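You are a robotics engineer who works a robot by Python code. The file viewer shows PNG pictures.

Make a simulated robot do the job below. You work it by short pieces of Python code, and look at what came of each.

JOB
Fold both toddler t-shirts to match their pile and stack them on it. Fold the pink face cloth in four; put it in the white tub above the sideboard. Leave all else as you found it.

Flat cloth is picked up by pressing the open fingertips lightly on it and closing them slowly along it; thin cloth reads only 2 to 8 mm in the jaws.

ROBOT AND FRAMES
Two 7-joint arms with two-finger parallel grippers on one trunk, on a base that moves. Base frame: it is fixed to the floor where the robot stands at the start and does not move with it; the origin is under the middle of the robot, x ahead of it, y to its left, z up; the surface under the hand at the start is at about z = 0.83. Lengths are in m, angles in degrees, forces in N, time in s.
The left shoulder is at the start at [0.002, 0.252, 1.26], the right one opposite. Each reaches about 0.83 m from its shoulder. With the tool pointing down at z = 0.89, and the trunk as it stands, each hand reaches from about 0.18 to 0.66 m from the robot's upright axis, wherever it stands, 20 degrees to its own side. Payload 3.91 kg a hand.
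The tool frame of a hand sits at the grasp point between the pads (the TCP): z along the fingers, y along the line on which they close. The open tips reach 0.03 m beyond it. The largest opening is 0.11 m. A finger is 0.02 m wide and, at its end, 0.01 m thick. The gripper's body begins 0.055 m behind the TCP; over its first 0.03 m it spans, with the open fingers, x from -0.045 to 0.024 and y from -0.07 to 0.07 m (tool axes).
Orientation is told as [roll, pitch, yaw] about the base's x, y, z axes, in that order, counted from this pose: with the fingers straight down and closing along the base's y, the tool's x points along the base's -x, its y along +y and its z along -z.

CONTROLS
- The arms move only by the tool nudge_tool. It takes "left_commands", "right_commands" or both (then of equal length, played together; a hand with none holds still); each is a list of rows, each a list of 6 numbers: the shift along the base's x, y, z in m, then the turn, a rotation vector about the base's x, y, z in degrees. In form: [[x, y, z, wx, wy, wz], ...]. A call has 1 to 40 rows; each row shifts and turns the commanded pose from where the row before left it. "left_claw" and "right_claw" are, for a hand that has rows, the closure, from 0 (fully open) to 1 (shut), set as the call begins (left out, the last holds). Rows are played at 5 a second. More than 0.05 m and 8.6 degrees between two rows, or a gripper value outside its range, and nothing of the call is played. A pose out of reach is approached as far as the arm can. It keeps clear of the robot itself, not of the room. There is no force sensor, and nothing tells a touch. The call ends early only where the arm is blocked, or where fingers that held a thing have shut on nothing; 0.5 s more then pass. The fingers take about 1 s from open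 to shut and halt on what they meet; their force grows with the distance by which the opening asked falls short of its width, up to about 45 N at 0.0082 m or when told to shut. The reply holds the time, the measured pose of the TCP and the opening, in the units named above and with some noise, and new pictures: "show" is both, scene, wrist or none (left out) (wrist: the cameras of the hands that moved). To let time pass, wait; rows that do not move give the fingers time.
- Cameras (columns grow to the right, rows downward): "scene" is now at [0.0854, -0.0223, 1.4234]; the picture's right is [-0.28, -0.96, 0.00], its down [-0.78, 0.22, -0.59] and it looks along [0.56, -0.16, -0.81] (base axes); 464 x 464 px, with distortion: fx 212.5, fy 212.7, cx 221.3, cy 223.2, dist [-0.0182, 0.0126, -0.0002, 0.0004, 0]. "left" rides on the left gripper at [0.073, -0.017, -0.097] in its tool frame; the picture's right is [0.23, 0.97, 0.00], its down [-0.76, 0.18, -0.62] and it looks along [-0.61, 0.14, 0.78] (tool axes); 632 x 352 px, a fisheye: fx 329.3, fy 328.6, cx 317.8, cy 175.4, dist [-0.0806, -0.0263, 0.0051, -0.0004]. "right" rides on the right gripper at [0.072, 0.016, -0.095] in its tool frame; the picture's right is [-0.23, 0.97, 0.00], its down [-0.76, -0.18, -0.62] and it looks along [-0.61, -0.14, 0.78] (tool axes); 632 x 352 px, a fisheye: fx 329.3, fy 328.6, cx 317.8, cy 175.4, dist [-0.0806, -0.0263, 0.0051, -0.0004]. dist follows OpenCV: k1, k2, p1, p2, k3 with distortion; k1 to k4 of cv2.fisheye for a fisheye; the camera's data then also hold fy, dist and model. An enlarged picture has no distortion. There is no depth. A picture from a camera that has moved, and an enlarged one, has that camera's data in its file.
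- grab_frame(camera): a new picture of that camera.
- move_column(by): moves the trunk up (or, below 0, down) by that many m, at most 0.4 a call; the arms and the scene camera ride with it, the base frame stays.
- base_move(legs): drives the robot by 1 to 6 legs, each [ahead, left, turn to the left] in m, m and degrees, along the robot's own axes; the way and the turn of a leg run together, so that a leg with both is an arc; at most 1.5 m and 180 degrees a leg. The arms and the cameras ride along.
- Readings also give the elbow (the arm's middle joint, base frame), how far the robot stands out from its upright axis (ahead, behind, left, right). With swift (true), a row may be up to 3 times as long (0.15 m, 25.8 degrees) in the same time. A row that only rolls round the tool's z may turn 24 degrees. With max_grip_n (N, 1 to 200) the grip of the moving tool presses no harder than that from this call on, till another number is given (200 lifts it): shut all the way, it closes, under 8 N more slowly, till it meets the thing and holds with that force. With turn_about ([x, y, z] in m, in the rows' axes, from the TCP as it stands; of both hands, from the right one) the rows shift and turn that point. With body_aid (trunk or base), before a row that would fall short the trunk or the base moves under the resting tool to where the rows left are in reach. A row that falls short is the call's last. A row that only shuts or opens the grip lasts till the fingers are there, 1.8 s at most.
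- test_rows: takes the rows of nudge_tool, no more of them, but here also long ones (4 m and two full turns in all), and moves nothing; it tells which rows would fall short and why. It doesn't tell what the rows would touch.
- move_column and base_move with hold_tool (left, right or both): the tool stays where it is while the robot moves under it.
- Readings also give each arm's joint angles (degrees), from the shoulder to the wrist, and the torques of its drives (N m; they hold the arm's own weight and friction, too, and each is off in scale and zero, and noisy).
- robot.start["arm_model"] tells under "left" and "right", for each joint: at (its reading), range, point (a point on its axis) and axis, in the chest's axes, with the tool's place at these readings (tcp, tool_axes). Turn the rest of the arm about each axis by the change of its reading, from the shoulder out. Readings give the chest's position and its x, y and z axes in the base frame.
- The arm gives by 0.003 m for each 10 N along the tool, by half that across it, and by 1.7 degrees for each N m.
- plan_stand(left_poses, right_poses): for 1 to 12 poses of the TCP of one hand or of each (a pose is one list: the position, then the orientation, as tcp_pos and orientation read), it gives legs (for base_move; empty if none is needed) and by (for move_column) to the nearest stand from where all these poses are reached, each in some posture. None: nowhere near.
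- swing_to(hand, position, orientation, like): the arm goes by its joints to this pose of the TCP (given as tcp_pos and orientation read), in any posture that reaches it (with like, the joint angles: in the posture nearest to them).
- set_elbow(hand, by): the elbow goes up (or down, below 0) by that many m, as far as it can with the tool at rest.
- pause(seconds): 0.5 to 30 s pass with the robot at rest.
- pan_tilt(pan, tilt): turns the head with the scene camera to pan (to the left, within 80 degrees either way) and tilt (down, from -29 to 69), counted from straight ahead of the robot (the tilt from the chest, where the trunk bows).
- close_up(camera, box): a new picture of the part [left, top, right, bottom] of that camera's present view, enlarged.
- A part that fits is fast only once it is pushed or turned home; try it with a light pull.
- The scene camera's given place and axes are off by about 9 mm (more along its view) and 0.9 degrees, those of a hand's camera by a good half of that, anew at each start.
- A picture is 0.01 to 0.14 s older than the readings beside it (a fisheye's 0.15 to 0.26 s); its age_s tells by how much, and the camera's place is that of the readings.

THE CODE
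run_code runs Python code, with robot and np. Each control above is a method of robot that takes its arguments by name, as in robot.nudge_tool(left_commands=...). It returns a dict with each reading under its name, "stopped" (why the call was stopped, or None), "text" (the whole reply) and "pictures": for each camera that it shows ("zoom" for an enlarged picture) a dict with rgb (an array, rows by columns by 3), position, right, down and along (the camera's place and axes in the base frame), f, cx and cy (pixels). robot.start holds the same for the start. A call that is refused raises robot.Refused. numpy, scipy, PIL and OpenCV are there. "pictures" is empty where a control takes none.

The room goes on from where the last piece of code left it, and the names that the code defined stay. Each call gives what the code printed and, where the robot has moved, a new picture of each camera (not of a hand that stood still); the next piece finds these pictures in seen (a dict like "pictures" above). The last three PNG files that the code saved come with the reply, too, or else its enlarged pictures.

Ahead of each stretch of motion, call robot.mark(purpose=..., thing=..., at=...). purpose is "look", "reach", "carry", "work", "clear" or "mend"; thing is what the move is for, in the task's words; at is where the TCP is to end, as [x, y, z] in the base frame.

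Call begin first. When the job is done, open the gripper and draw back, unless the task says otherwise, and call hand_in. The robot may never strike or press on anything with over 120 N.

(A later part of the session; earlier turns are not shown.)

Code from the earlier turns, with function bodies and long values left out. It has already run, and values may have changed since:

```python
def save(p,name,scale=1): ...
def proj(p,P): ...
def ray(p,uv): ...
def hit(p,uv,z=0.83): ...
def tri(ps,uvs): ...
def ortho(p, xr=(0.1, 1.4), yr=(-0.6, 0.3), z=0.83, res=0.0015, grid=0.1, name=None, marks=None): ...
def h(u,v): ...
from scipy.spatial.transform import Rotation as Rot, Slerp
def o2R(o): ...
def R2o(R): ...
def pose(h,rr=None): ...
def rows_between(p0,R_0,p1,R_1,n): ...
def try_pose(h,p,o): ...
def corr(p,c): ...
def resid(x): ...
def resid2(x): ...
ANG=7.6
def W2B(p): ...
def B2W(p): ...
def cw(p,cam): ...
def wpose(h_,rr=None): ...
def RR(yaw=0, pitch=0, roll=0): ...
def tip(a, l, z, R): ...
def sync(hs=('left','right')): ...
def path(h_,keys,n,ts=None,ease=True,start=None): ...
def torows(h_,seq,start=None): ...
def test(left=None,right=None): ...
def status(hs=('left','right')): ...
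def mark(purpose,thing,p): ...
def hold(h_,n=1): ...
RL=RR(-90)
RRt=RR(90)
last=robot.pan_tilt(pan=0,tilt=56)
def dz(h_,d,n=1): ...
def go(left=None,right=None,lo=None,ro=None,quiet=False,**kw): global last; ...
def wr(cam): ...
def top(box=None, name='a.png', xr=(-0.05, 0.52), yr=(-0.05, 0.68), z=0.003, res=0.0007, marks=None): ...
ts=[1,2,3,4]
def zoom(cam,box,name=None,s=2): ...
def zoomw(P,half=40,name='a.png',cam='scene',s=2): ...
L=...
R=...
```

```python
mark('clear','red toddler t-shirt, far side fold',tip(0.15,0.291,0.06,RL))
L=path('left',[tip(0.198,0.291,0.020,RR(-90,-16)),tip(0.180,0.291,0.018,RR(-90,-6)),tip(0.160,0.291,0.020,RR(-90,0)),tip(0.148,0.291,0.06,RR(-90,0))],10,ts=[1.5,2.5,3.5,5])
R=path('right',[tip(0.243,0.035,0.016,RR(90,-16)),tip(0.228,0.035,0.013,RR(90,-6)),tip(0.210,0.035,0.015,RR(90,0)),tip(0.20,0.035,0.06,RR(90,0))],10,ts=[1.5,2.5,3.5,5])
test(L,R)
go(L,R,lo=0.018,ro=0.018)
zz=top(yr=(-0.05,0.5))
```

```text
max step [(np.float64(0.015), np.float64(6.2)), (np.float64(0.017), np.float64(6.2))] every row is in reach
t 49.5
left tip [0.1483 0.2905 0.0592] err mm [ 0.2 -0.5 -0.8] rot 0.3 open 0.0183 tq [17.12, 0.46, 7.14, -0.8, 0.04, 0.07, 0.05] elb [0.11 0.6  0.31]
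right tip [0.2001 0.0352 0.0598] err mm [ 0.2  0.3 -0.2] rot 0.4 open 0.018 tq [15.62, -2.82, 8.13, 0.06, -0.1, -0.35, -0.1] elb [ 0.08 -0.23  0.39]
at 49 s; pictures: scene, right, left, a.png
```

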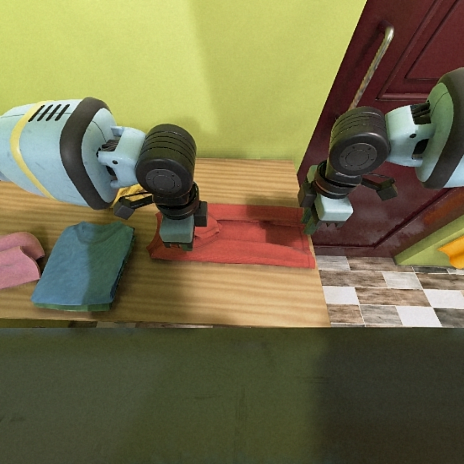

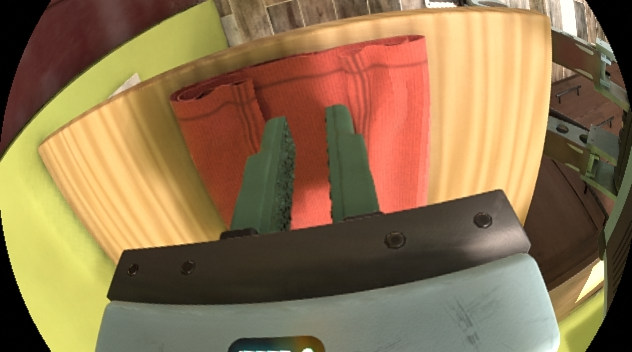

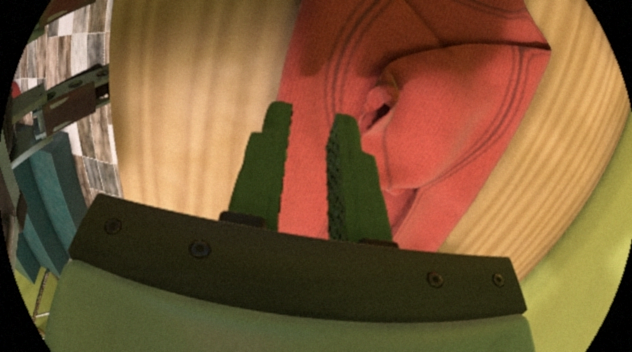

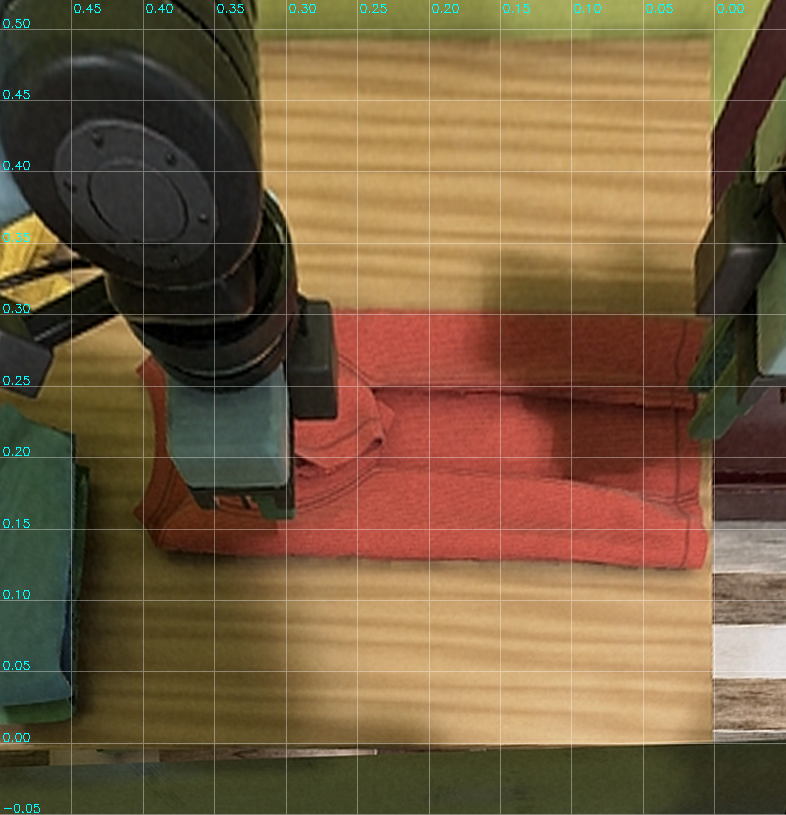

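```python
z=zoom('left',[280,5,560,240],'a.png',1.5)
def stand():
    s=last['robot x, y, heading'];p=B2W([s[0],s[1],0.831]);return np.array([p[0],p[1],s[2]-(ANG-90)])
print(stand())
def emu(seq,st):
    # poses as they would be seen from the present stand if the robot stood at st
    c=stand();Rz=Rot.from_euler('z',c[2]-st[2],degrees=True).as_matrix()
    return [(Rz@(p-np.r_[st[:2],0])+np.r_[c[:2],0],Rz@R) for p,R in seq]
def keytest(Lk,Rk,st=None,n0=14,n=5):
    st=stand() if st is None else np.array(st,float)
    out=[]
    for h_,K in (('left',Lk),('right',Rk)):
        if not K: out.append(None);continue
        K=emu(K,st);s=path(h_,[K[0]],n0,ease=False)
        for a,b in zip(K[:-1],K[1:]): s+=path(h_,[b],n,ease=False,start=a)
        out.append(s)
    kw={}
    if out[0]: kw['left_commands']=torows('left',out[0])
    if out[1]: kw['right_commands']=torows('right',out[1])
    print(np.round(st,2),robot.test_rows(**kw)['text'])
for st in (None,(-0.2,0.15,0),(-0.2,0.2,-20),(-0.17,0.2,-20)):
  for lean in (0,-20):
    Lk=[tip(0.275,0.03,0.002,RR(-179.9,0)),tip(0.275,0.2,0.15,RR(-179.9,0)),tip(0.275,0.38,0.002,RR(-179.9,0))]
    Rk=[tip(0.15,0.03,0.002,RR(0,lean)),tip(0.15,0.2,0.15,RR(0,lean)),tip(0.15,0.38,0.002,RR(0,lean))]
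    print(lean,end=' ');keytest(Lk,Rk,st)
```

```text
[-0.249   0.2125  2.1   ]
0 [-0.25  0.21  2.1 ] left hand would fall short: row 12, 13, 14 (row 12: the arm would meet the robot's body; short by 0.017 m and 5.0 degrees; another posture of the arm reaches the last pose; with body_aid the robot looks for a place from which the rows are in reach)
-20 [-0.25  0.21  2.1 ] left hand would fall short: row 12, 13, 14 (row 12: the arm would meet the robot's body; short by 0.017 m and 5.0 degrees; another posture of the arm reaches the last pose; with body_aid the robot looks for a place from which the rows are in reach)
0 [-0.2   0.15  0.  ] right hand would fall short: row 23, 24 (row 23: the arm would meet the robot's body; short by 0.01 m and 0.0 degrees; no clear posture reaches the last pose from here; it does with the base 0.141 m ahead and 0.141 to the left; with body_aid the robot looks for a place from which the rows are in reach)
-20 [-0.2   0.15  0.  ] right hand would fall short: row 23, 24 (row 23: the arm would meet the robot's body; short by 0.022 m and 0.0 degrees; no clear posture reaches the last pose from here; it does with the base 0.071 m ahead and 0.071 to the left; it does with the tool turned by [-18.0, -23.0, 7.0] degrees about the base axes; with body_aid the robot looks for a place from which the rows are in reach)
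0 [ -0.2   0.2 -20. ] right hand would fall short: row 21, 22, 23, 24 (row 21: the arm would meet the robot's body; short by 0.012 m and 0.0 degrees; no clear posture reaches the last pose from here; it does with the base 0.0 m ahead and 0.2 to the left; with body_aid the robot looks for a place from which the rows are in reach)
-20 [ -0.2   0.2 -20. ] right hand would fall short: row 22, 23, 24 (row 22: the arm would meet the robot's body; short by 0.047 m and 0.0 degrees; no clear posture reaches the last pose from here; it does with the base 0.0 m ahead and 0.1 to the left; it does with the tool turned by [14.0, -25.0, 10.0] degrees about the base axes; with body_aid the robot looks for a place from which the rows are in reach)
0 [ -0.17   0.2  -20.  ] right hand would fall short: row 21, 22, 23, 24 (row 21: the arm would meet the robot's body; short by 0.012 m and 0.0 degrees; no clear posture reaches the last pose from here; it does with the base 0.0 m ahead and 0.2 to the left; with body_aid the robot looks for a place from which the rows are in reach)
-20 [ -0.17   0.2  -20.  ] right hand would fall short: row 21, 22, 23, 24 (row 21: the arm would meet the robot's body; short by 0.012 m and 0.0 degrees; no clear posture reaches the last pose from here; it does with the base 0.0 m ahead and 0.2 to the left; it does with the tool turned by [14.0, -25.0, 10.0] degrees about the base axes; with body_aid the robot looks for a place from which the rows are in reach)
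at 49 s; pictures: scene, a.png
```

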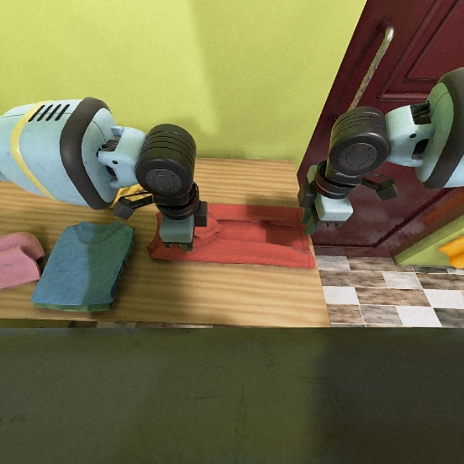

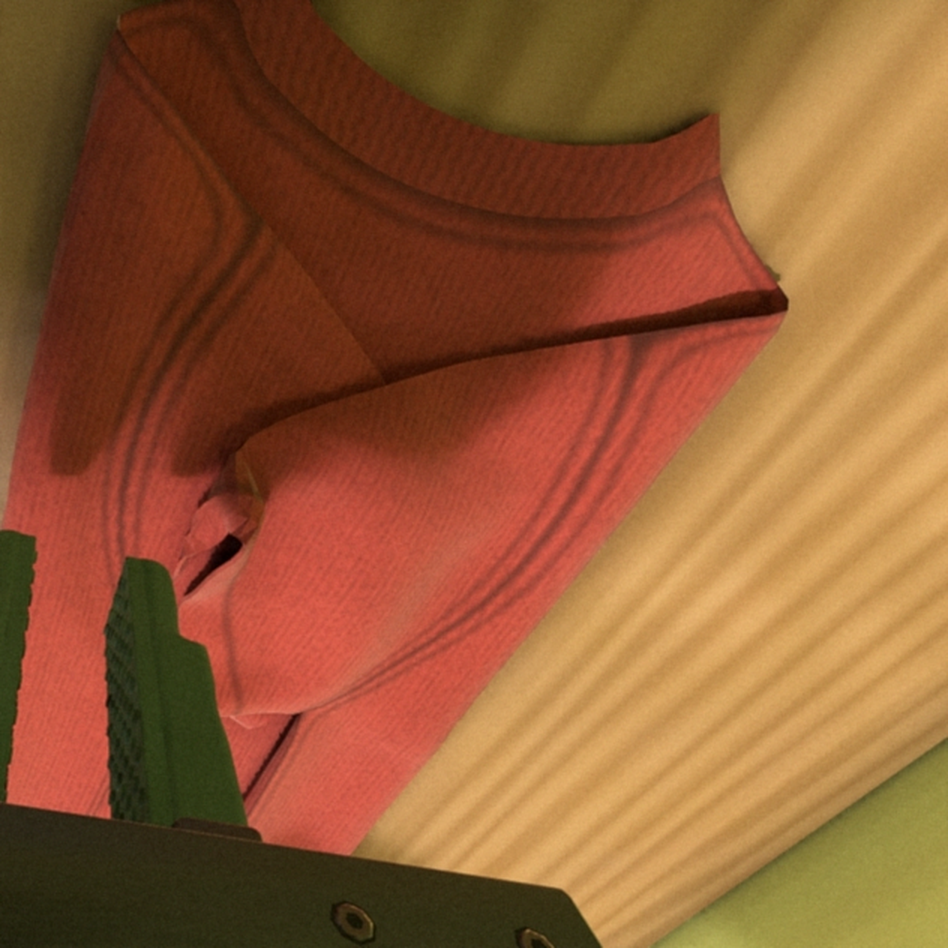

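```python
def rot_keys(c0,c1,rad,yaw0,z,angs,a0=0):
    ks=[]
    for t in angs:
        f=t/angs[-1];c=np.array(c0)*(1-f)+np.array(c1)*f
        d=np.array([-np.sin(np.radians(t+a0)),np.cos(np.radians(t+a0))])*rad
        ks.append(tip(c[0]+d[0],c[1]+d[1],z,RR(yaw0+t+a0)))
    return ks
angs=[0,22.5,45,67.5,89.5]
print('rotate');keytest(rot_keys((0.215,0.21),(0.225,0.23),0.13,-90,0.003,angs),rot_keys((0.215,0.21),(0.225,0.23),-0.13,90,0.003,angs),n0=6,n=4)
for c in (0.21,0.24):
  print('half',c);keytest([tip(0.405,c+0.063,0.002,RL),tip(0.22,c+0.063,0.15,RL),tip(0.05,c+0.063,0.01,RL),tip(0.05,c+0.063,0.25,RL)],[tip(0.405,c-0.063,0.002,RRt),tip(0.22,c-0.063,0.15,RRt),tip(0.05,c-0.063,0.01,RRt),tip(0.05,c-0.063,0.25,RRt)],n0=8)
for st in (None,(-0.25,0.30,0),(-0.25,0.30,15),(-0.25,0.27,25),(-0.25,0.30,30),(-0.25,0.22,35)):
  print('pile',end=' ');keytest([tip(0.0,0.584,0.22,RL),tip(0.08,0.584,0.15,RL),tip(0.2,0.584,0.05,RR(-90,15))],[tip(0.0,0.458,0.22,RRt),tip(0.08,0.458,0.15,RRt),tip(0.2,0.458,0.05,RR(90,15))],st,n0=14)
print('collision check');keytest([tip(0.25,0.24,0.05,RL)],[tip(0.25,0.20,0.05,RRt)],n0=10)
```

```text
rotate
[-0.25  0.21  2.1 ] every row is in reach
half 0.21
[-0.25  0.21  2.1 ] every row is in reach
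half 0.24
[-0.25  0.21  2.1 ] every row is in reach
pile [-0.25  0.21  2.1 ] left hand would fall short: row 10, 11 (row 10: joint 4 at its end (1 is at the shoulder); short by 0.009 m and 0.0 degrees; another posture of the arm reaches the last pose; with body_aid the robot looks for a place from which the rows are in reach)
right hand would fall short: row 12, 13, 14, 24 (row 12: the arm would meet the robot's body; short by 0.024 m and 0.0 degrees; no clear posture reaches the last pose from here; it does with the base 0.0 m ahead and 0.2 to the left; with body_aid the robot looks for a place from which the rows are in reach)
pile [-0.25  0.3   0.  ] left hand would fall short: row 10, 11, 12, 13, 14 (row 10: joint 4 at its end (1 is at the shoulder); short by 0.021 m and 0.0 degrees; another posture of the arm reaches the last pose; with body_aid the robot looks for a place from which the rows are in reach)
right hand would fall short: row 14 (row 14: the arm would meet the robot's body; short by 0.021 m and 0.0 degrees; no clear posture reaches the last pose from here; it does with the base 0.0 m ahead and 0.1 to the left; it does with the tool turned by [5.0, -29.0, -8.0] degrees about the base axes; with body_aid the robot looks for a place from which the rows are in reach)
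pile [-0.25  0.3  15.  ] every row is in reach
pile [-0.25  0.27 25.  ] every row is in reach
pile [-0.25  0.3  30.  ] every row is in reach
pile [-0.25  0.22 35.  ] every row is in reach
collision check
[-0.25  0.21  2.1 ] every row is in reach
at 49 s; pictures: scene
```

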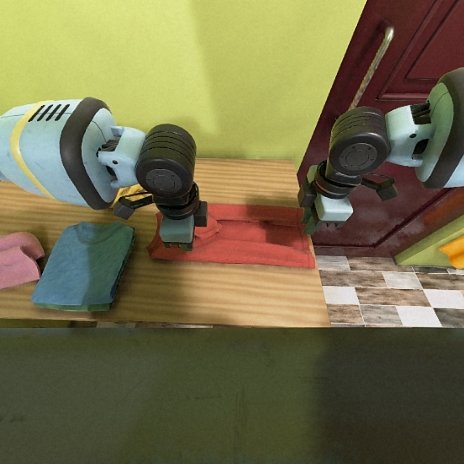

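```python
C0=(0.215,0.21);A0=-1.2
kL=rot_keys(C0,C0,0.132,-90,0.006,[0,1],A0)[0];kR=rot_keys(C0,C0,-0.132,90,0.006,[0,1],A0)[0]
mark('reach','red toddler t-shirt, both ends',kL)
up=lambda k,d:(k[0]+np.array([0,0,d]),k[1])
go(path('left',[up(kL,0.04),kL],8),path('right',[up(kR,0.04),kR],8),lo=0.10,ro=0.10)
go(dz('left',-0.003),dz('right',-0.003))
```

```text
t 51.5
left tip [0.2173 0.3415 0.0057] err mm [-0.4 -0.4 -0.3] rot 0.4 open 0.0996 tq [17.38, 0.59, 6.96, -0.79, -0.18, 0.2, -0.01] elb [0.1  0.62 0.28]
right tip [0.2125 0.0783 0.006 ] err mm [0.2 0.4 0. ] rot 0.5 open 0.1002 tq [17.01, -1.26, 7.63, 0.84, -0.18, -0.23, -0.22] elb [ 0.12 -0.18  0.36]
t 52.0
left tip [0.2172 0.3416 0.0047] err mm [-0.6 -0.4  1.7] rot 0.4 open 0.0996 tq [15.59, -0.06, 5.62, -0.99, -0.16, 0.32, -0.09] elb [0.1  0.62 0.28]
right tip [0.2121 0.0782 0.0049] err mm [-0.2  0.4  1.9] rot 0.5 open 0.1002 tq [15.41, -1.83, 6.67, -0.02, -0.04, -0.28, -0.18] elb [ 0.12 -0.18  0.36]
at 52 s; pictures: scene, right, left
```

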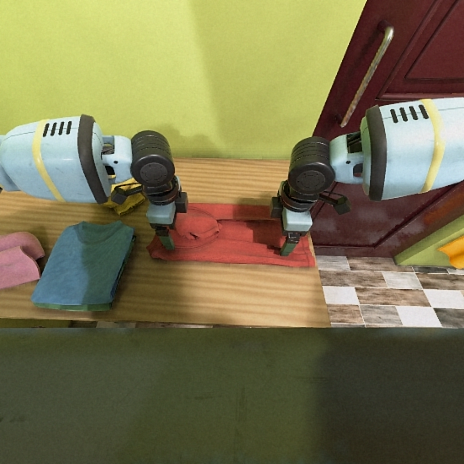

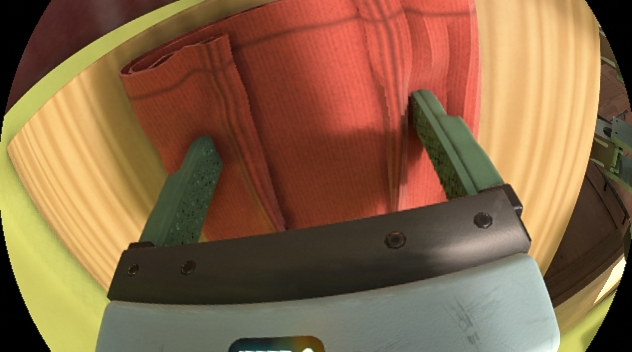

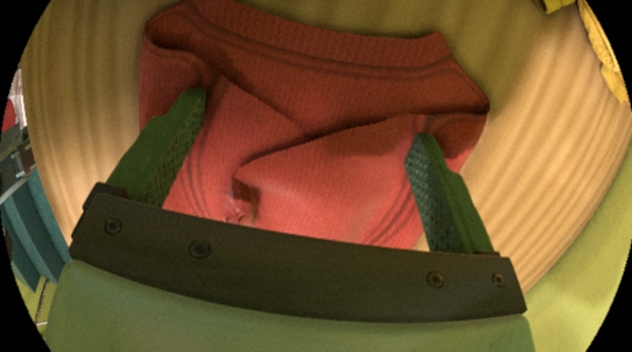

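```python
def turn_seq(c0,c1,rad,yaw0,z,t0,t1,T,n,a0):
    s=np.arange(1,n+1)/n;s=0.55*s+0.45*(0.5-0.5*np.cos(np.pi*s));o=[]
    for t in t0+(t1-t0)*s:
        f=(t/T)**2;c=np.array(c0)*(1-f)+np.array(c1)*f
        d=np.array([-np.sin(np.radians(t+a0)),np.cos(np.radians(t+a0))])*rad
        o.append(tip(c[0]+d[0],c[1]+d[1],z,RR(yaw0+t+a0)))
    return o
C1=(0.22,0.235)
mark('work','red toddler t-shirt, turn it to match the pile',tip(0.088,0.235,0.003,RL))
go(turn_seq(C0,C1,0.132,-90,0.003,0,28,91.2,7,A0),turn_seq(C0,C1,-0.132,90,0.003,0,28,91.2,7,A0))
zz=top(yr=(-0.05,0.5))
```

```text
t 54.1
left tip [0.156  0.3298 0.0044] err mm [-0.  -0.4  1.4] rot 0.1 open 0.0996 tq [13.47, 0.08, 4.97, -0.08, 0.4, 0.28, -0.03] elb [0.09 0.63 0.27]
right tip [0.2751 0.0944 0.0051] err mm [ 0.1 -0.   2.1] rot 0.2 open 0.1002 tq [17.0, -2.09, 7.27, -0.64, -0.09, -0.32, -0.17] elb [ 0.13 -0.15  0.35]
at 54 s; pictures: scene, right, left, a.png
```

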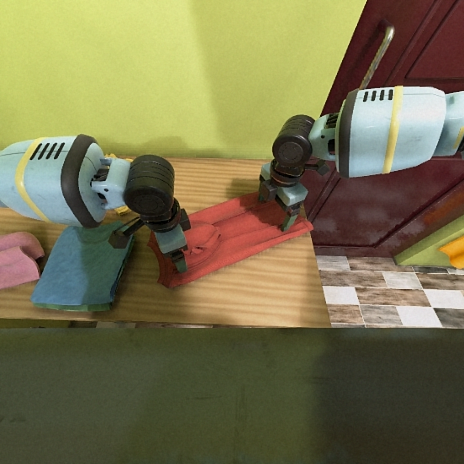

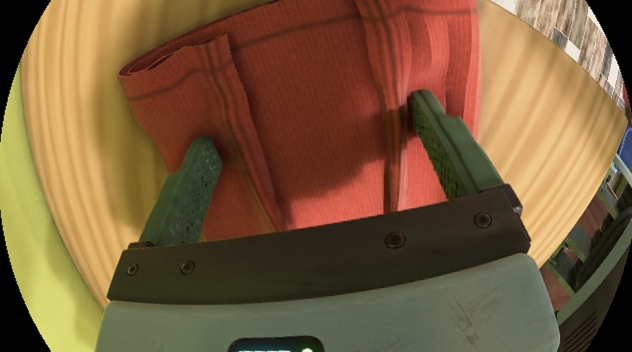

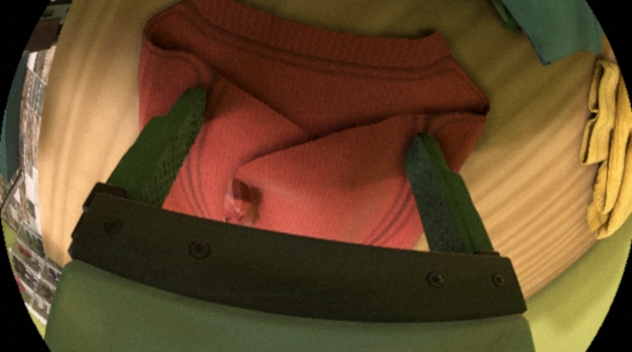

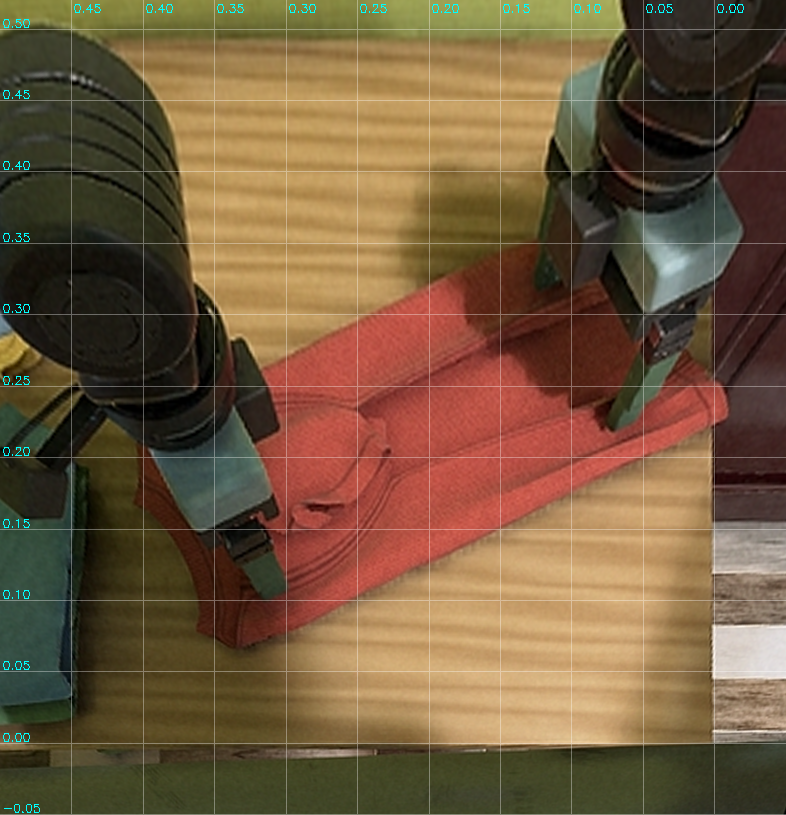

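```python
L=turn_seq(C0,C1,0.132,-90,0.0028,28,91.2,91.2,12,A0);R=turn_seq(C0,C1,-0.132,90,0.0032,28,91.2,91.2,12,A0)
test(L,R)
go(L,R)
zz=top(yr=(-0.05,0.5))
```

```text
max step [(np.float64(0.013), np.float64(6.6)), (np.float64(0.018), np.float64(6.6))] every row is in reach
t 56.9
left tip [0.087  0.2344 0.0044] err mm [-1.  -0.6  1.6] rot 0.2 open 0.0996 tq [14.3, -0.42, 5.82, -0.23, -0.08, 0.54, 0.01] elb [0.12 0.54 0.24]
right tip [0.3521 0.235  0.0044] err mm [ 0.  -0.1  1.2] rot 0.3 open 0.1002 tq [20.57, -0.84, 5.58, 0.17, -0.14, -0.09, -0.02] elb [0.15 0.01 0.3 ]
at 57 s; pictures: scene, right, left, a.png
```

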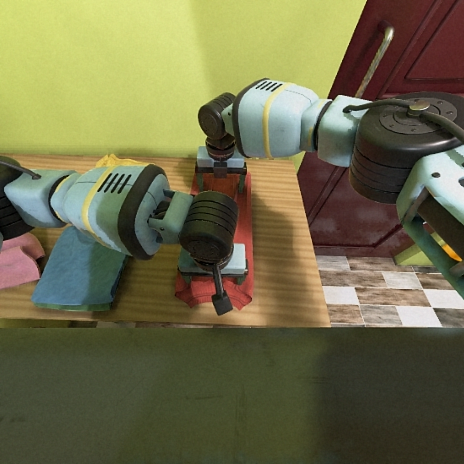

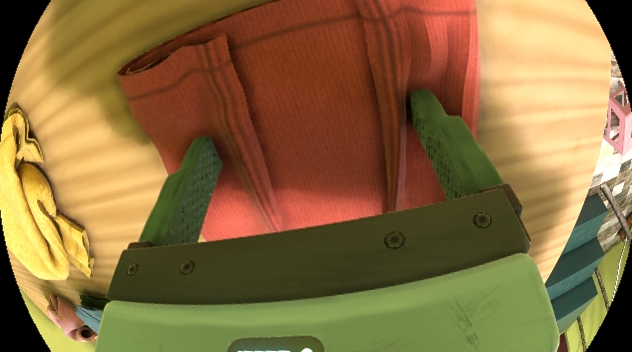

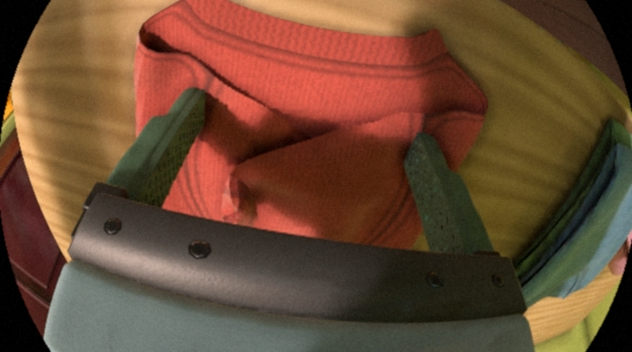

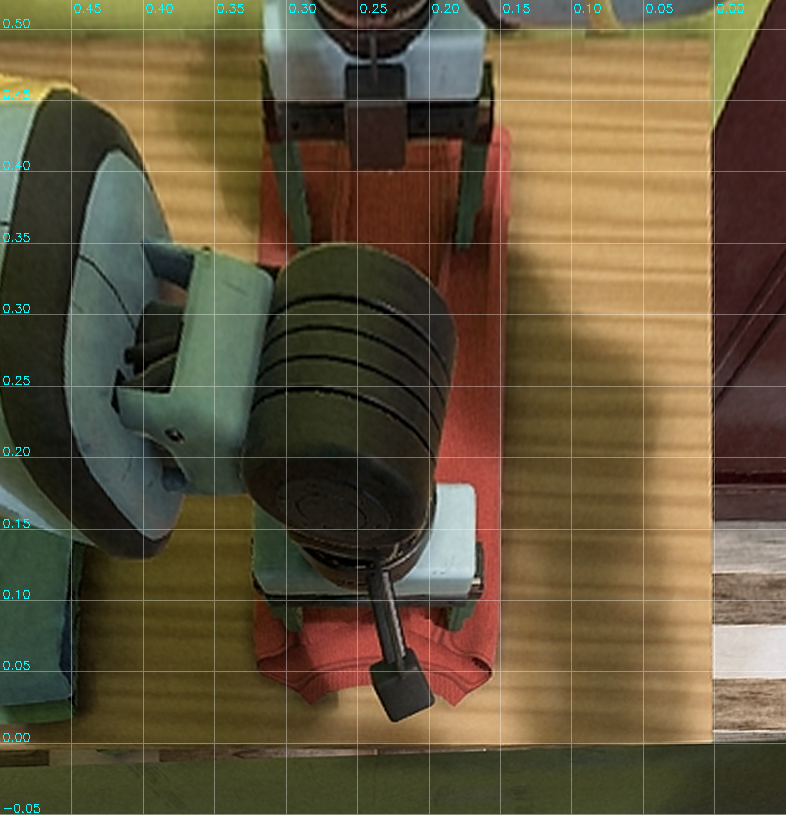

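```python
def clear(L,R):
    d=[min(np.linalg.norm((a[0]+a[1]@[0,0,s])-(b[0]+b[1]@[0,0,s])) for s in (-0.07,-0.19)) for a,b in zip(L,R)]
    pts=np.array([[x,y,z] for x in (-0.045,0.024) for y in (-0.07,0.07) for z in (-0.055,-0.1)]+[[0.1,y,-0.1] for y in (-0.035,0.035)])
    w=max((k[0]+pts@k[1].T)[:,0].max() for k in L+R)
    print('min hand distance %.3f, nearest to wall a=%.3f'%(min(d),w))
kL=tip(0.411,0.299,0.008,RL);kR=tip(0.411,0.169,0.008,RRt)
mark('reach','red toddler t-shirt, hem corners',kL)
L=path('left',[tip(0.09,0.24,0.035,RR(-2)),tip(0.22,0.31,0.055,RR(-55)),tip(0.395,0.305,0.04,RL),kL],19,ts=[1.2,5,8.5,10])
R=path('right',[tip(0.352,0.233,0.035,RR(178)),tip(0.36,0.18,0.05,RR(120)),tip(0.402,0.165,0.04,RRt),kR],19,ts=[1.2,5,8.5,10])
clear(L,R);test(L,R)
go(L,R,lo=0.099,ro=0.099,quiet=True) if False else None
```

```text
min hand distance 0.130, nearest to wall a=0.481
max step [(np.float64(0.039), np.float64(9.1)), (np.float64(0.012), np.float64(10.0))] every row is in reach
at 57 s; pictures: scene
```

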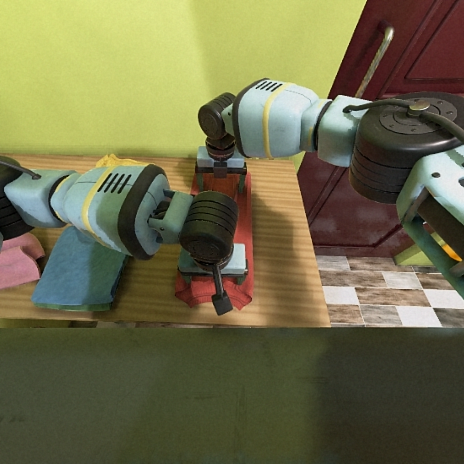

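```python
def maxstep(h_,seq):
    r_=np.array(torows(h_,seq));return np.linalg.norm(r_[:,:3],axis=1).max(),np.linalg.norm(r_[:,3:],axis=1).max()
def plan(Lk=None,Rk=None,ts=None,v=0.04,w=8.4,nmin=2):
    for n in range(nmin,80):
        o=[path(h_,K,n,ts=ts) if K else None for h_,K in (('left',Lk),('right',Rk))]
        if all(s is None or (maxstep(h_,s)[0]<=v and maxstep(h_,s)[1]<=w) for h_,s in zip(('left','right'),o)): return o
L,R=plan([tip(0.089,0.237,0.035,RR(-5)),tip(0.22,0.31,0.055,RR(-55)),tip(0.395,0.305,0.04,RL),kL],[tip(0.352,0.233,0.035,RR(175)),tip(0.36,0.18,0.05,RR(125)),tip(0.402,0.165,0.04,RRt),kR],ts=[1.2,5,8.5,10])
print(len(L));clear(L,R)
go(L[:3],R[:3],quiet=True);go(L[3:],R[3:],lo=0.04,ro=0.04)
go(dz('left',-0.005,2),dz('right',-0.005,2))
zz=top(yr=(-0.05,0.5))
```

```text
20
min hand distance 0.130, nearest to wall a=0.481
t 62.0
left tip [0.4099 0.2989 0.0076] err mm [-1.  -0.1 -0.4] rot 0.2 open 0.0399 tq [23.78, -0.45, 2.13, -0.78, -0.15, 0.2, 0.02] elb [0.13 0.41 0.27]
right tip [0.4107 0.1687 0.0075] err mm [-0.3 -0.2 -0.5] rot 0.3 open 0.0405 tq [23.7, -1.3, 4.14, -1.03, -0.16, -0.36, -0.13] elb [0.15 0.02 0.29]
t 62.6
left tip [0.4106 0.2981 0.0044] err mm [-0.3 -0.9  1.4] rot 0.2 open 0.0399 tq [20.84, -0.5, 2.19, -1.25, -0.13, 0.18, -0.06] elb [0.12 0.4  0.27]
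right tip [0.4106 0.1691 0.0036] err mm [-0.4  0.3  0.6] rot 0.3 open 0.0405 tq [21.4, -1.59, 3.64, -1.55, -0.07, -0.4, -0.19] elb [0.15 0.03 0.29]
at 63 s; pictures: scene, right, left, a.png
```

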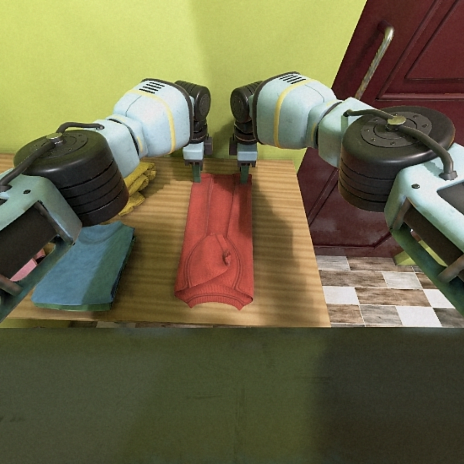

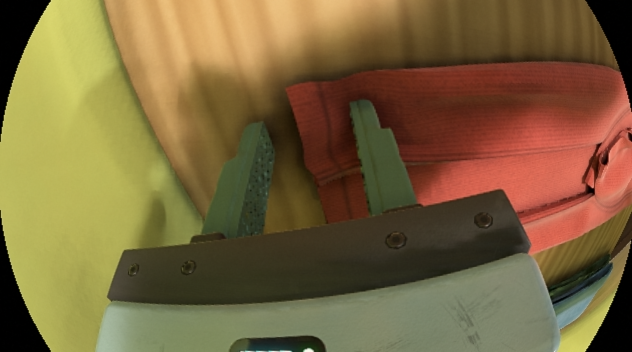

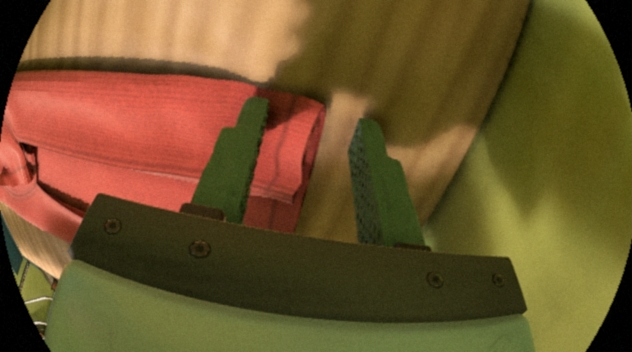

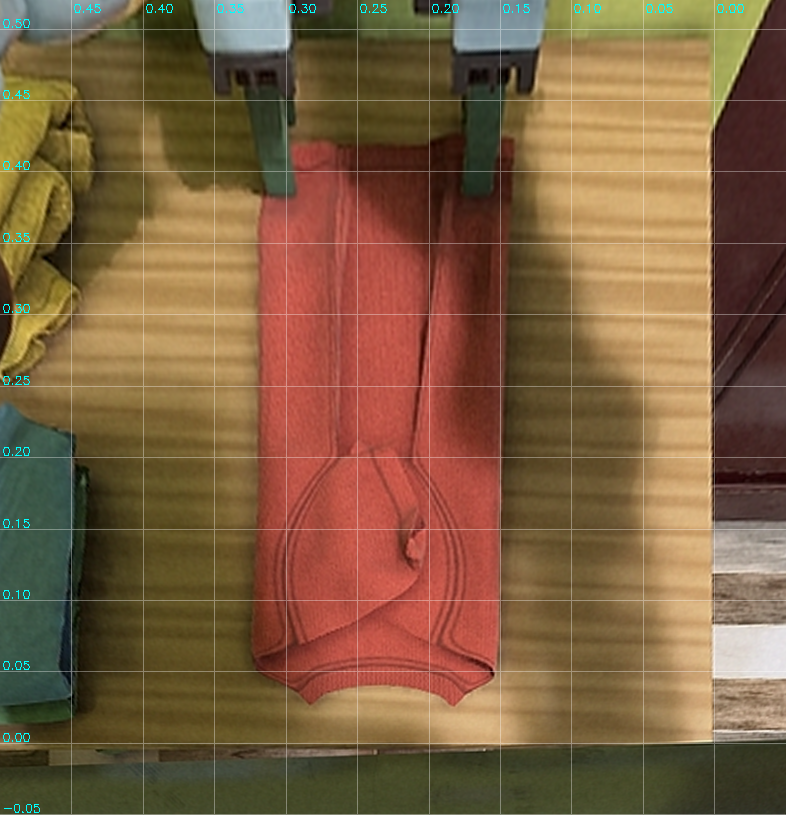

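```python
go(dz('left',-0.0007),dz('right',-0.0013),lo=0.028,ro=0.028,quiet=True)
go(hold('left'),hold('right'),lo=0.016,ro=0.016,quiet=True)
go(hold('left'),hold('right'),lo=0,ro=0)
zz=top(yr=(-0.05,0.5))
a=zoom('left',[230,40,400,210]);b=zoom('right',[220,40,390,210]);save(np.hstack([a['rgb'],b['rgb']]),'b.png')
```

```text
t 69.1
left tip [0.4103 0.2981 0.0045] err mm [-0.7 -1.   2.2] rot 0.1 open 0.003 tq [20.64, -0.04, 1.23, -1.75, -0.3, 0.47, -0.03] elb [0.12 0.4  0.27]
right tip [0.4104 0.1696 0.0034] err mm [-0.6  0.6  1.7] rot 0.1 open 0.0039 tq [20.91, -0.88, 3.77, -1.09, -0.01, -0.39, -0.18] elb [0.15 0.03 0.29]
at 69 s; pictures: scene, right, left, a.png, b.png
```

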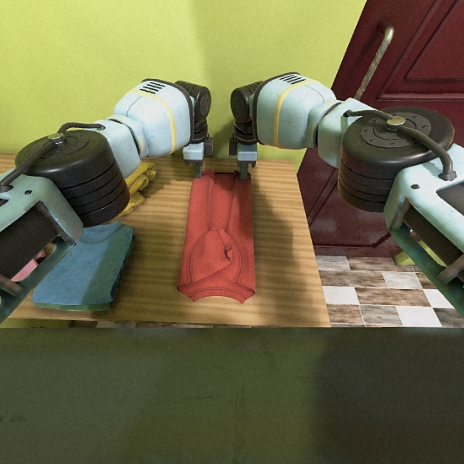

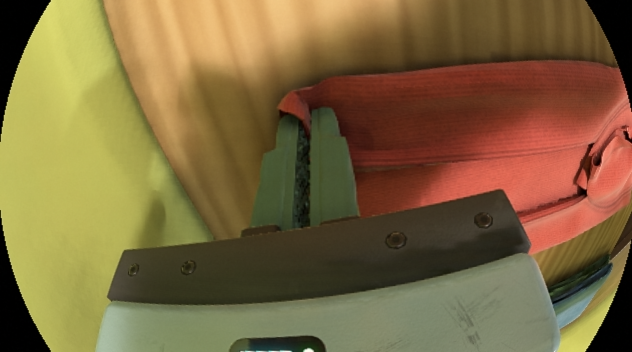

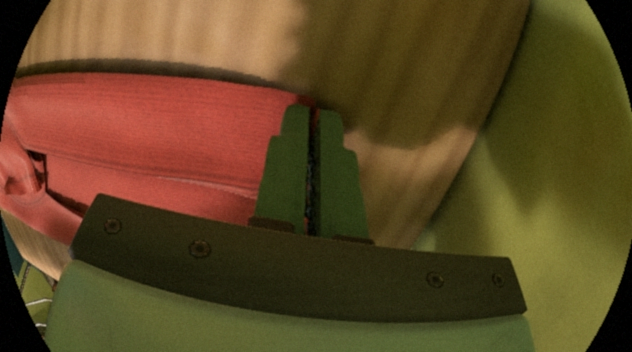

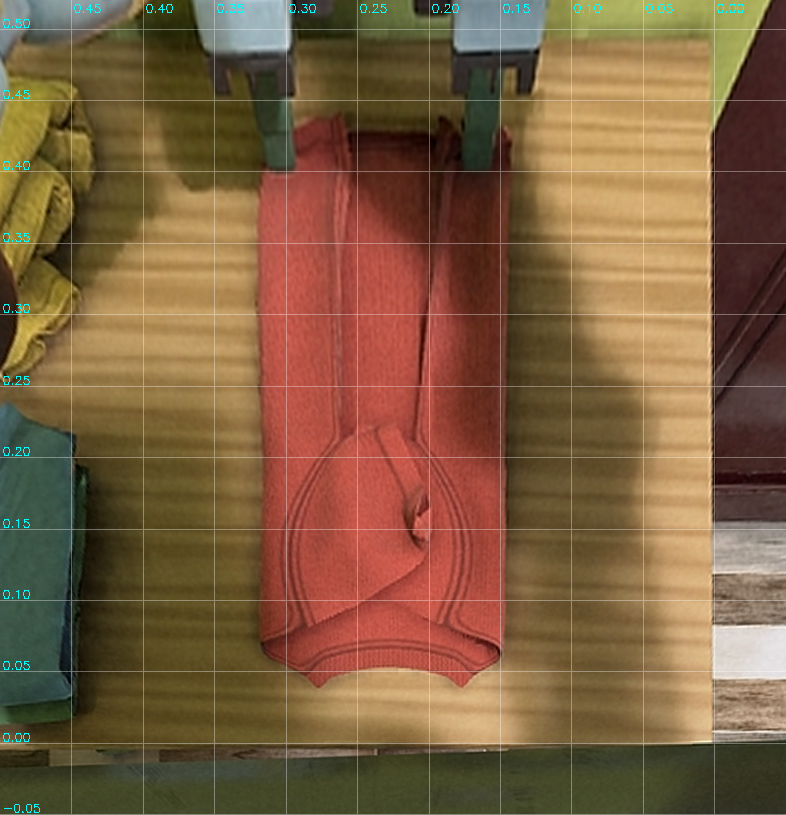

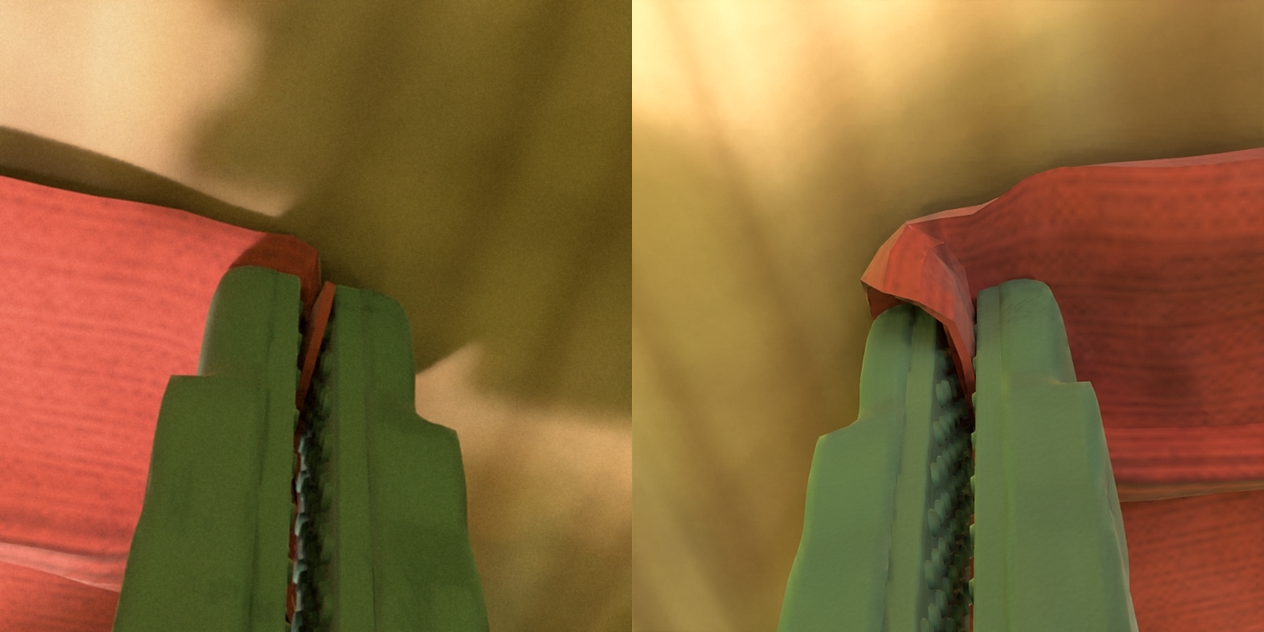

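```python
def both(a,z,pitch,lL,lR): return tip(a,lL,z,RR(-90,pitch)),tip(a,lR,z,RR(90,pitch))
ks=[both(a,z,p,0.299,0.169) for a,z,p in [(0.385,0.06,-3),(0.32,0.12,-7),(0.24,0.14,-12),(0.16,0.11,-16),(0.10,0.06,-20),(0.078,0.026,-20)]]
L,R=plan([k[0] for k in ks],[k[1] for k in ks],v=0.033)
mark('work','red toddler t-shirt, fold in half',L[-1])
print(len(L));clear(L,R);test(L,R)
go(L,R)
zz=top(yr=(-0.05,0.5))
```

```text
18
min hand distance 0.130, nearest to wall a=0.475
max step [(np.float64(0.031), np.float64(1.8)), (np.float64(0.031), np.float64(1.8))] every row is in reach
t 73.2
left tip [0.0771 0.2981 0.0251] err mm [-0.8 -1.2 -0.9] rot 0.5 open 0.003 tq [13.58, -0.01, 5.8, 0.91, -0.43, -0.05, 0.04] elb [0.11 0.58 0.27]
right tip [0.0778 0.1689 0.0256] err mm [-0.1  0.  -0.4] rot 0.2 open 0.0036 tq [14.28, 0.51, 6.36, 1.09, -0.1, -0.59, -0.21] elb [ 0.14 -0.04  0.41]
at 73 s; pictures: scene, right, left, a.png
```

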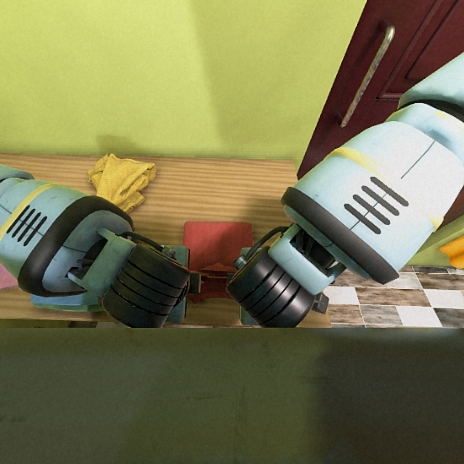

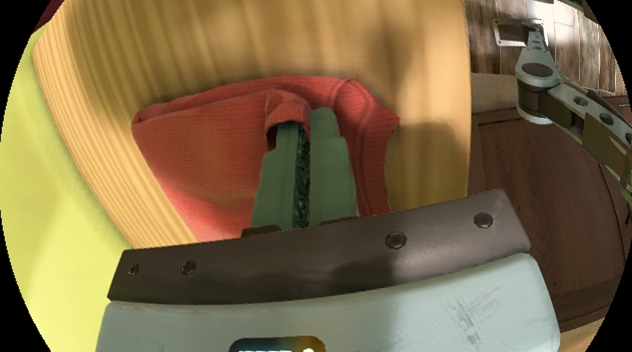

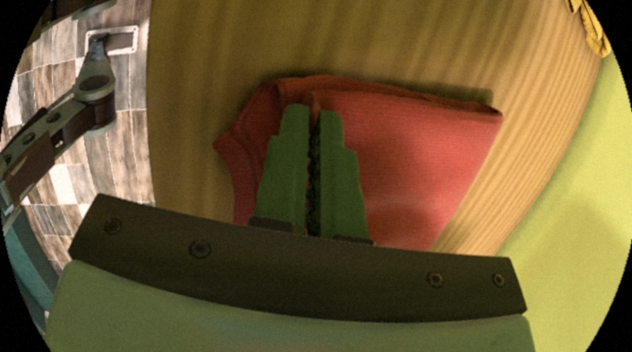

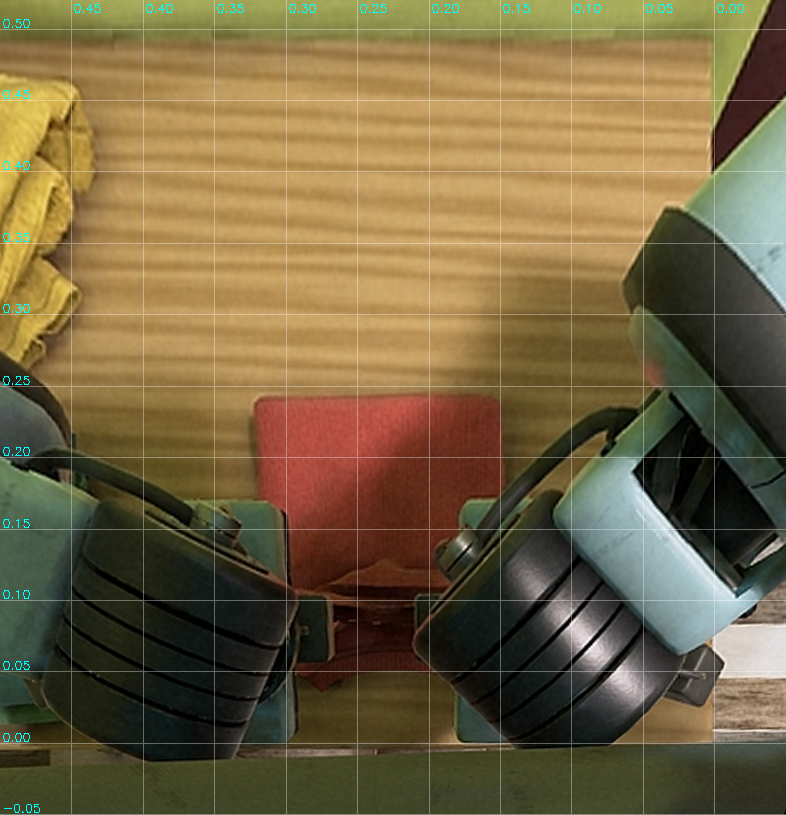

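```python
z=zoomw([0.1,0.235,0.01],42,'a.png')
a=zoom('left',[200,40,420,260]);b=zoom('right',[210,40,430,260]);save(np.hstack([a['rgb'],b['rgb']]),'b.png')
```

```text
at 74 s; pictures: a.png, b.png
```

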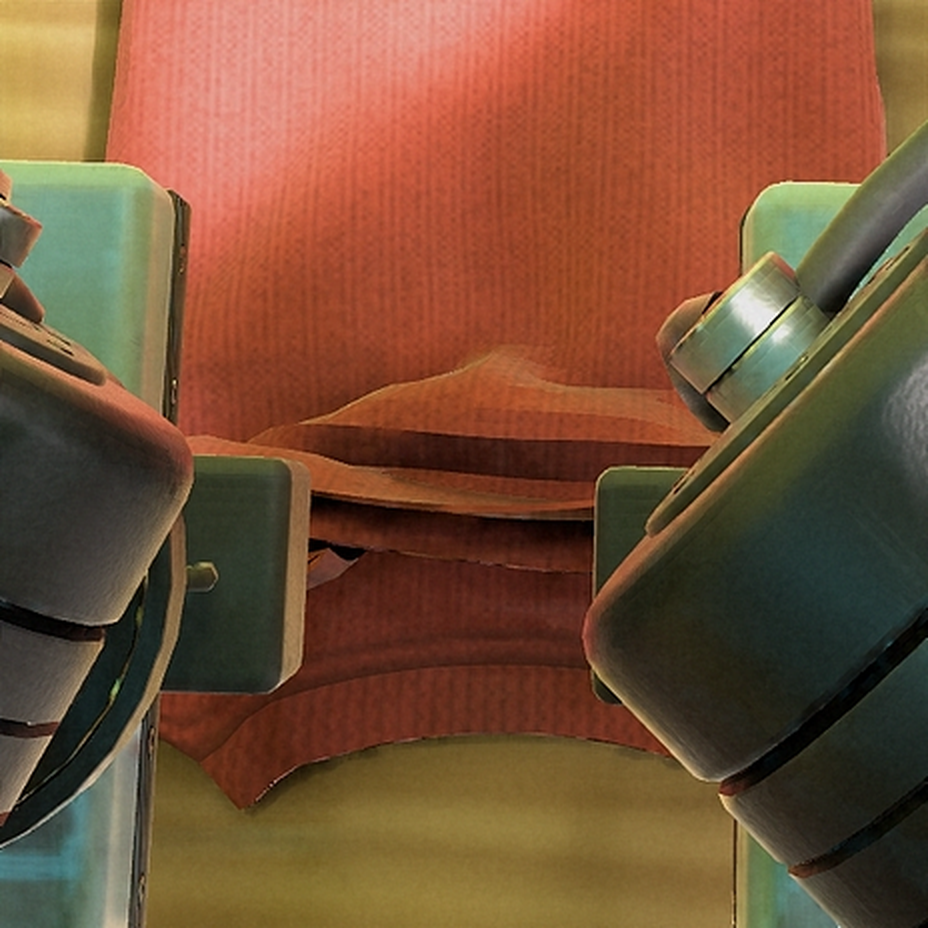

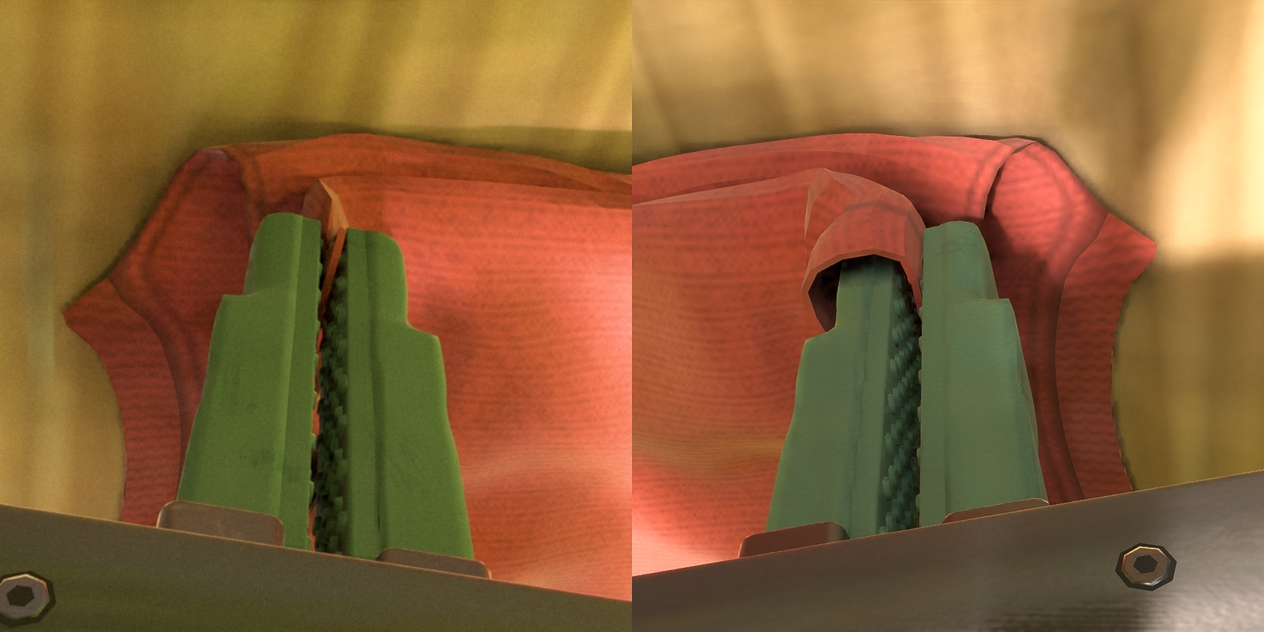

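```python
ks=[both(a,z,p,0.299,0.169) for a,z,p in [(0.075,0.019,-32)]]
L,R=plan([k[0] for k in ks],[k[1] for k in ks],w=5)
ks=[both(a,z,p,0.299,0.169) for a,z,p in [(0.066,0.021,-32),(0.052,0.036,-24),(0.05,0.055,-8)]]
L2=path('left',[k[0] for k in ks],8,start=L[-1]);R2=path('right',[k[1] for k in ks],8,start=R[-1])
test(L+L2,R+R2)
```

```text
max step [(np.float64(0.01), np.float64(4.9)), (np.float64(0.01), np.float64(4.9))] left hand would fall short: row 4, 6 (row 4: joint 4 at its end (1 is at the shoulder); short by 0.004 m and 0.0 degrees; another posture of the arm reaches the last pose; with body_aid the robot looks for a place from which the rows are in reach)
at 74 s; pictures: scene
```

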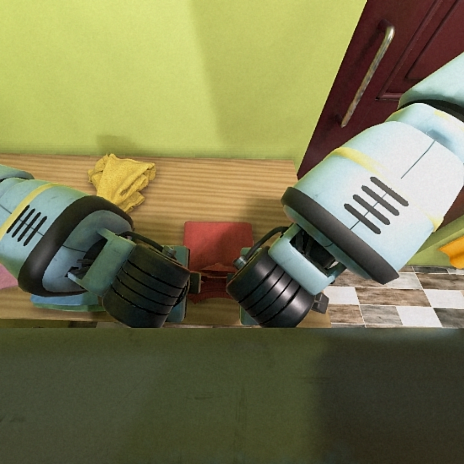

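```python
ks=[both(a,z,p,0.299,0.169) for a,z,p in [(0.075,0.018,-25)]]
L,R=plan([k[0] for k in ks],[k[1] for k in ks],w=5)
ks=[both(a,z,p,0.299,0.169) for a,z,p in [(0.067,0.020,-24),(0.056,0.033,-16),(0.058,0.052,-5)]]
L2=path('left',[k[0] for k in ks],7,start=L[-1]);R2=path('right',[k[1] for k in ks],7,start=R[-1])
test(L+L2,R+R2)
go(L,R,quiet=True)
mark('clear','red toddler t-shirt, fold in half',L2[-1])
go(hold('left')+L2,hold('right')+R2,lo=0.018,ro=0.018)
z=zoomw([0.1,0.235,0.01],50,'a.png')
a=zoom('left',[200,20,440,260]);b=zoom('right',[190,20,430,260]);save(np.hstack([a['rgb'],b['rgb']]),'b.png')
```

```text
max step [(np.float64(0.007), np.float64(3.8)), (np.float64(0.007), np.float64(3.8))] every row is in reach
t 76.9
left tip [0.0569 0.2982 0.052 ] err mm [-1.1 -0.9  0. ] rot 0.2 open 0.018 tq [14.24, 0.39, 5.78, -0.23, -0.22, 0.12, 0.08] elb [0.11 0.6  0.28]
right tip [0.057  0.1698 0.0516] err mm [-1.1  0.9 -0.4] rot 0.4 open 0.0177 tq [14.82, -0.3, 7.13, 0.81, -0.13, -0.58, -0.16] elb [ 0.13 -0.08  0.42]
at 77 s; pictures: scene, right, left, a.png, b.png
```

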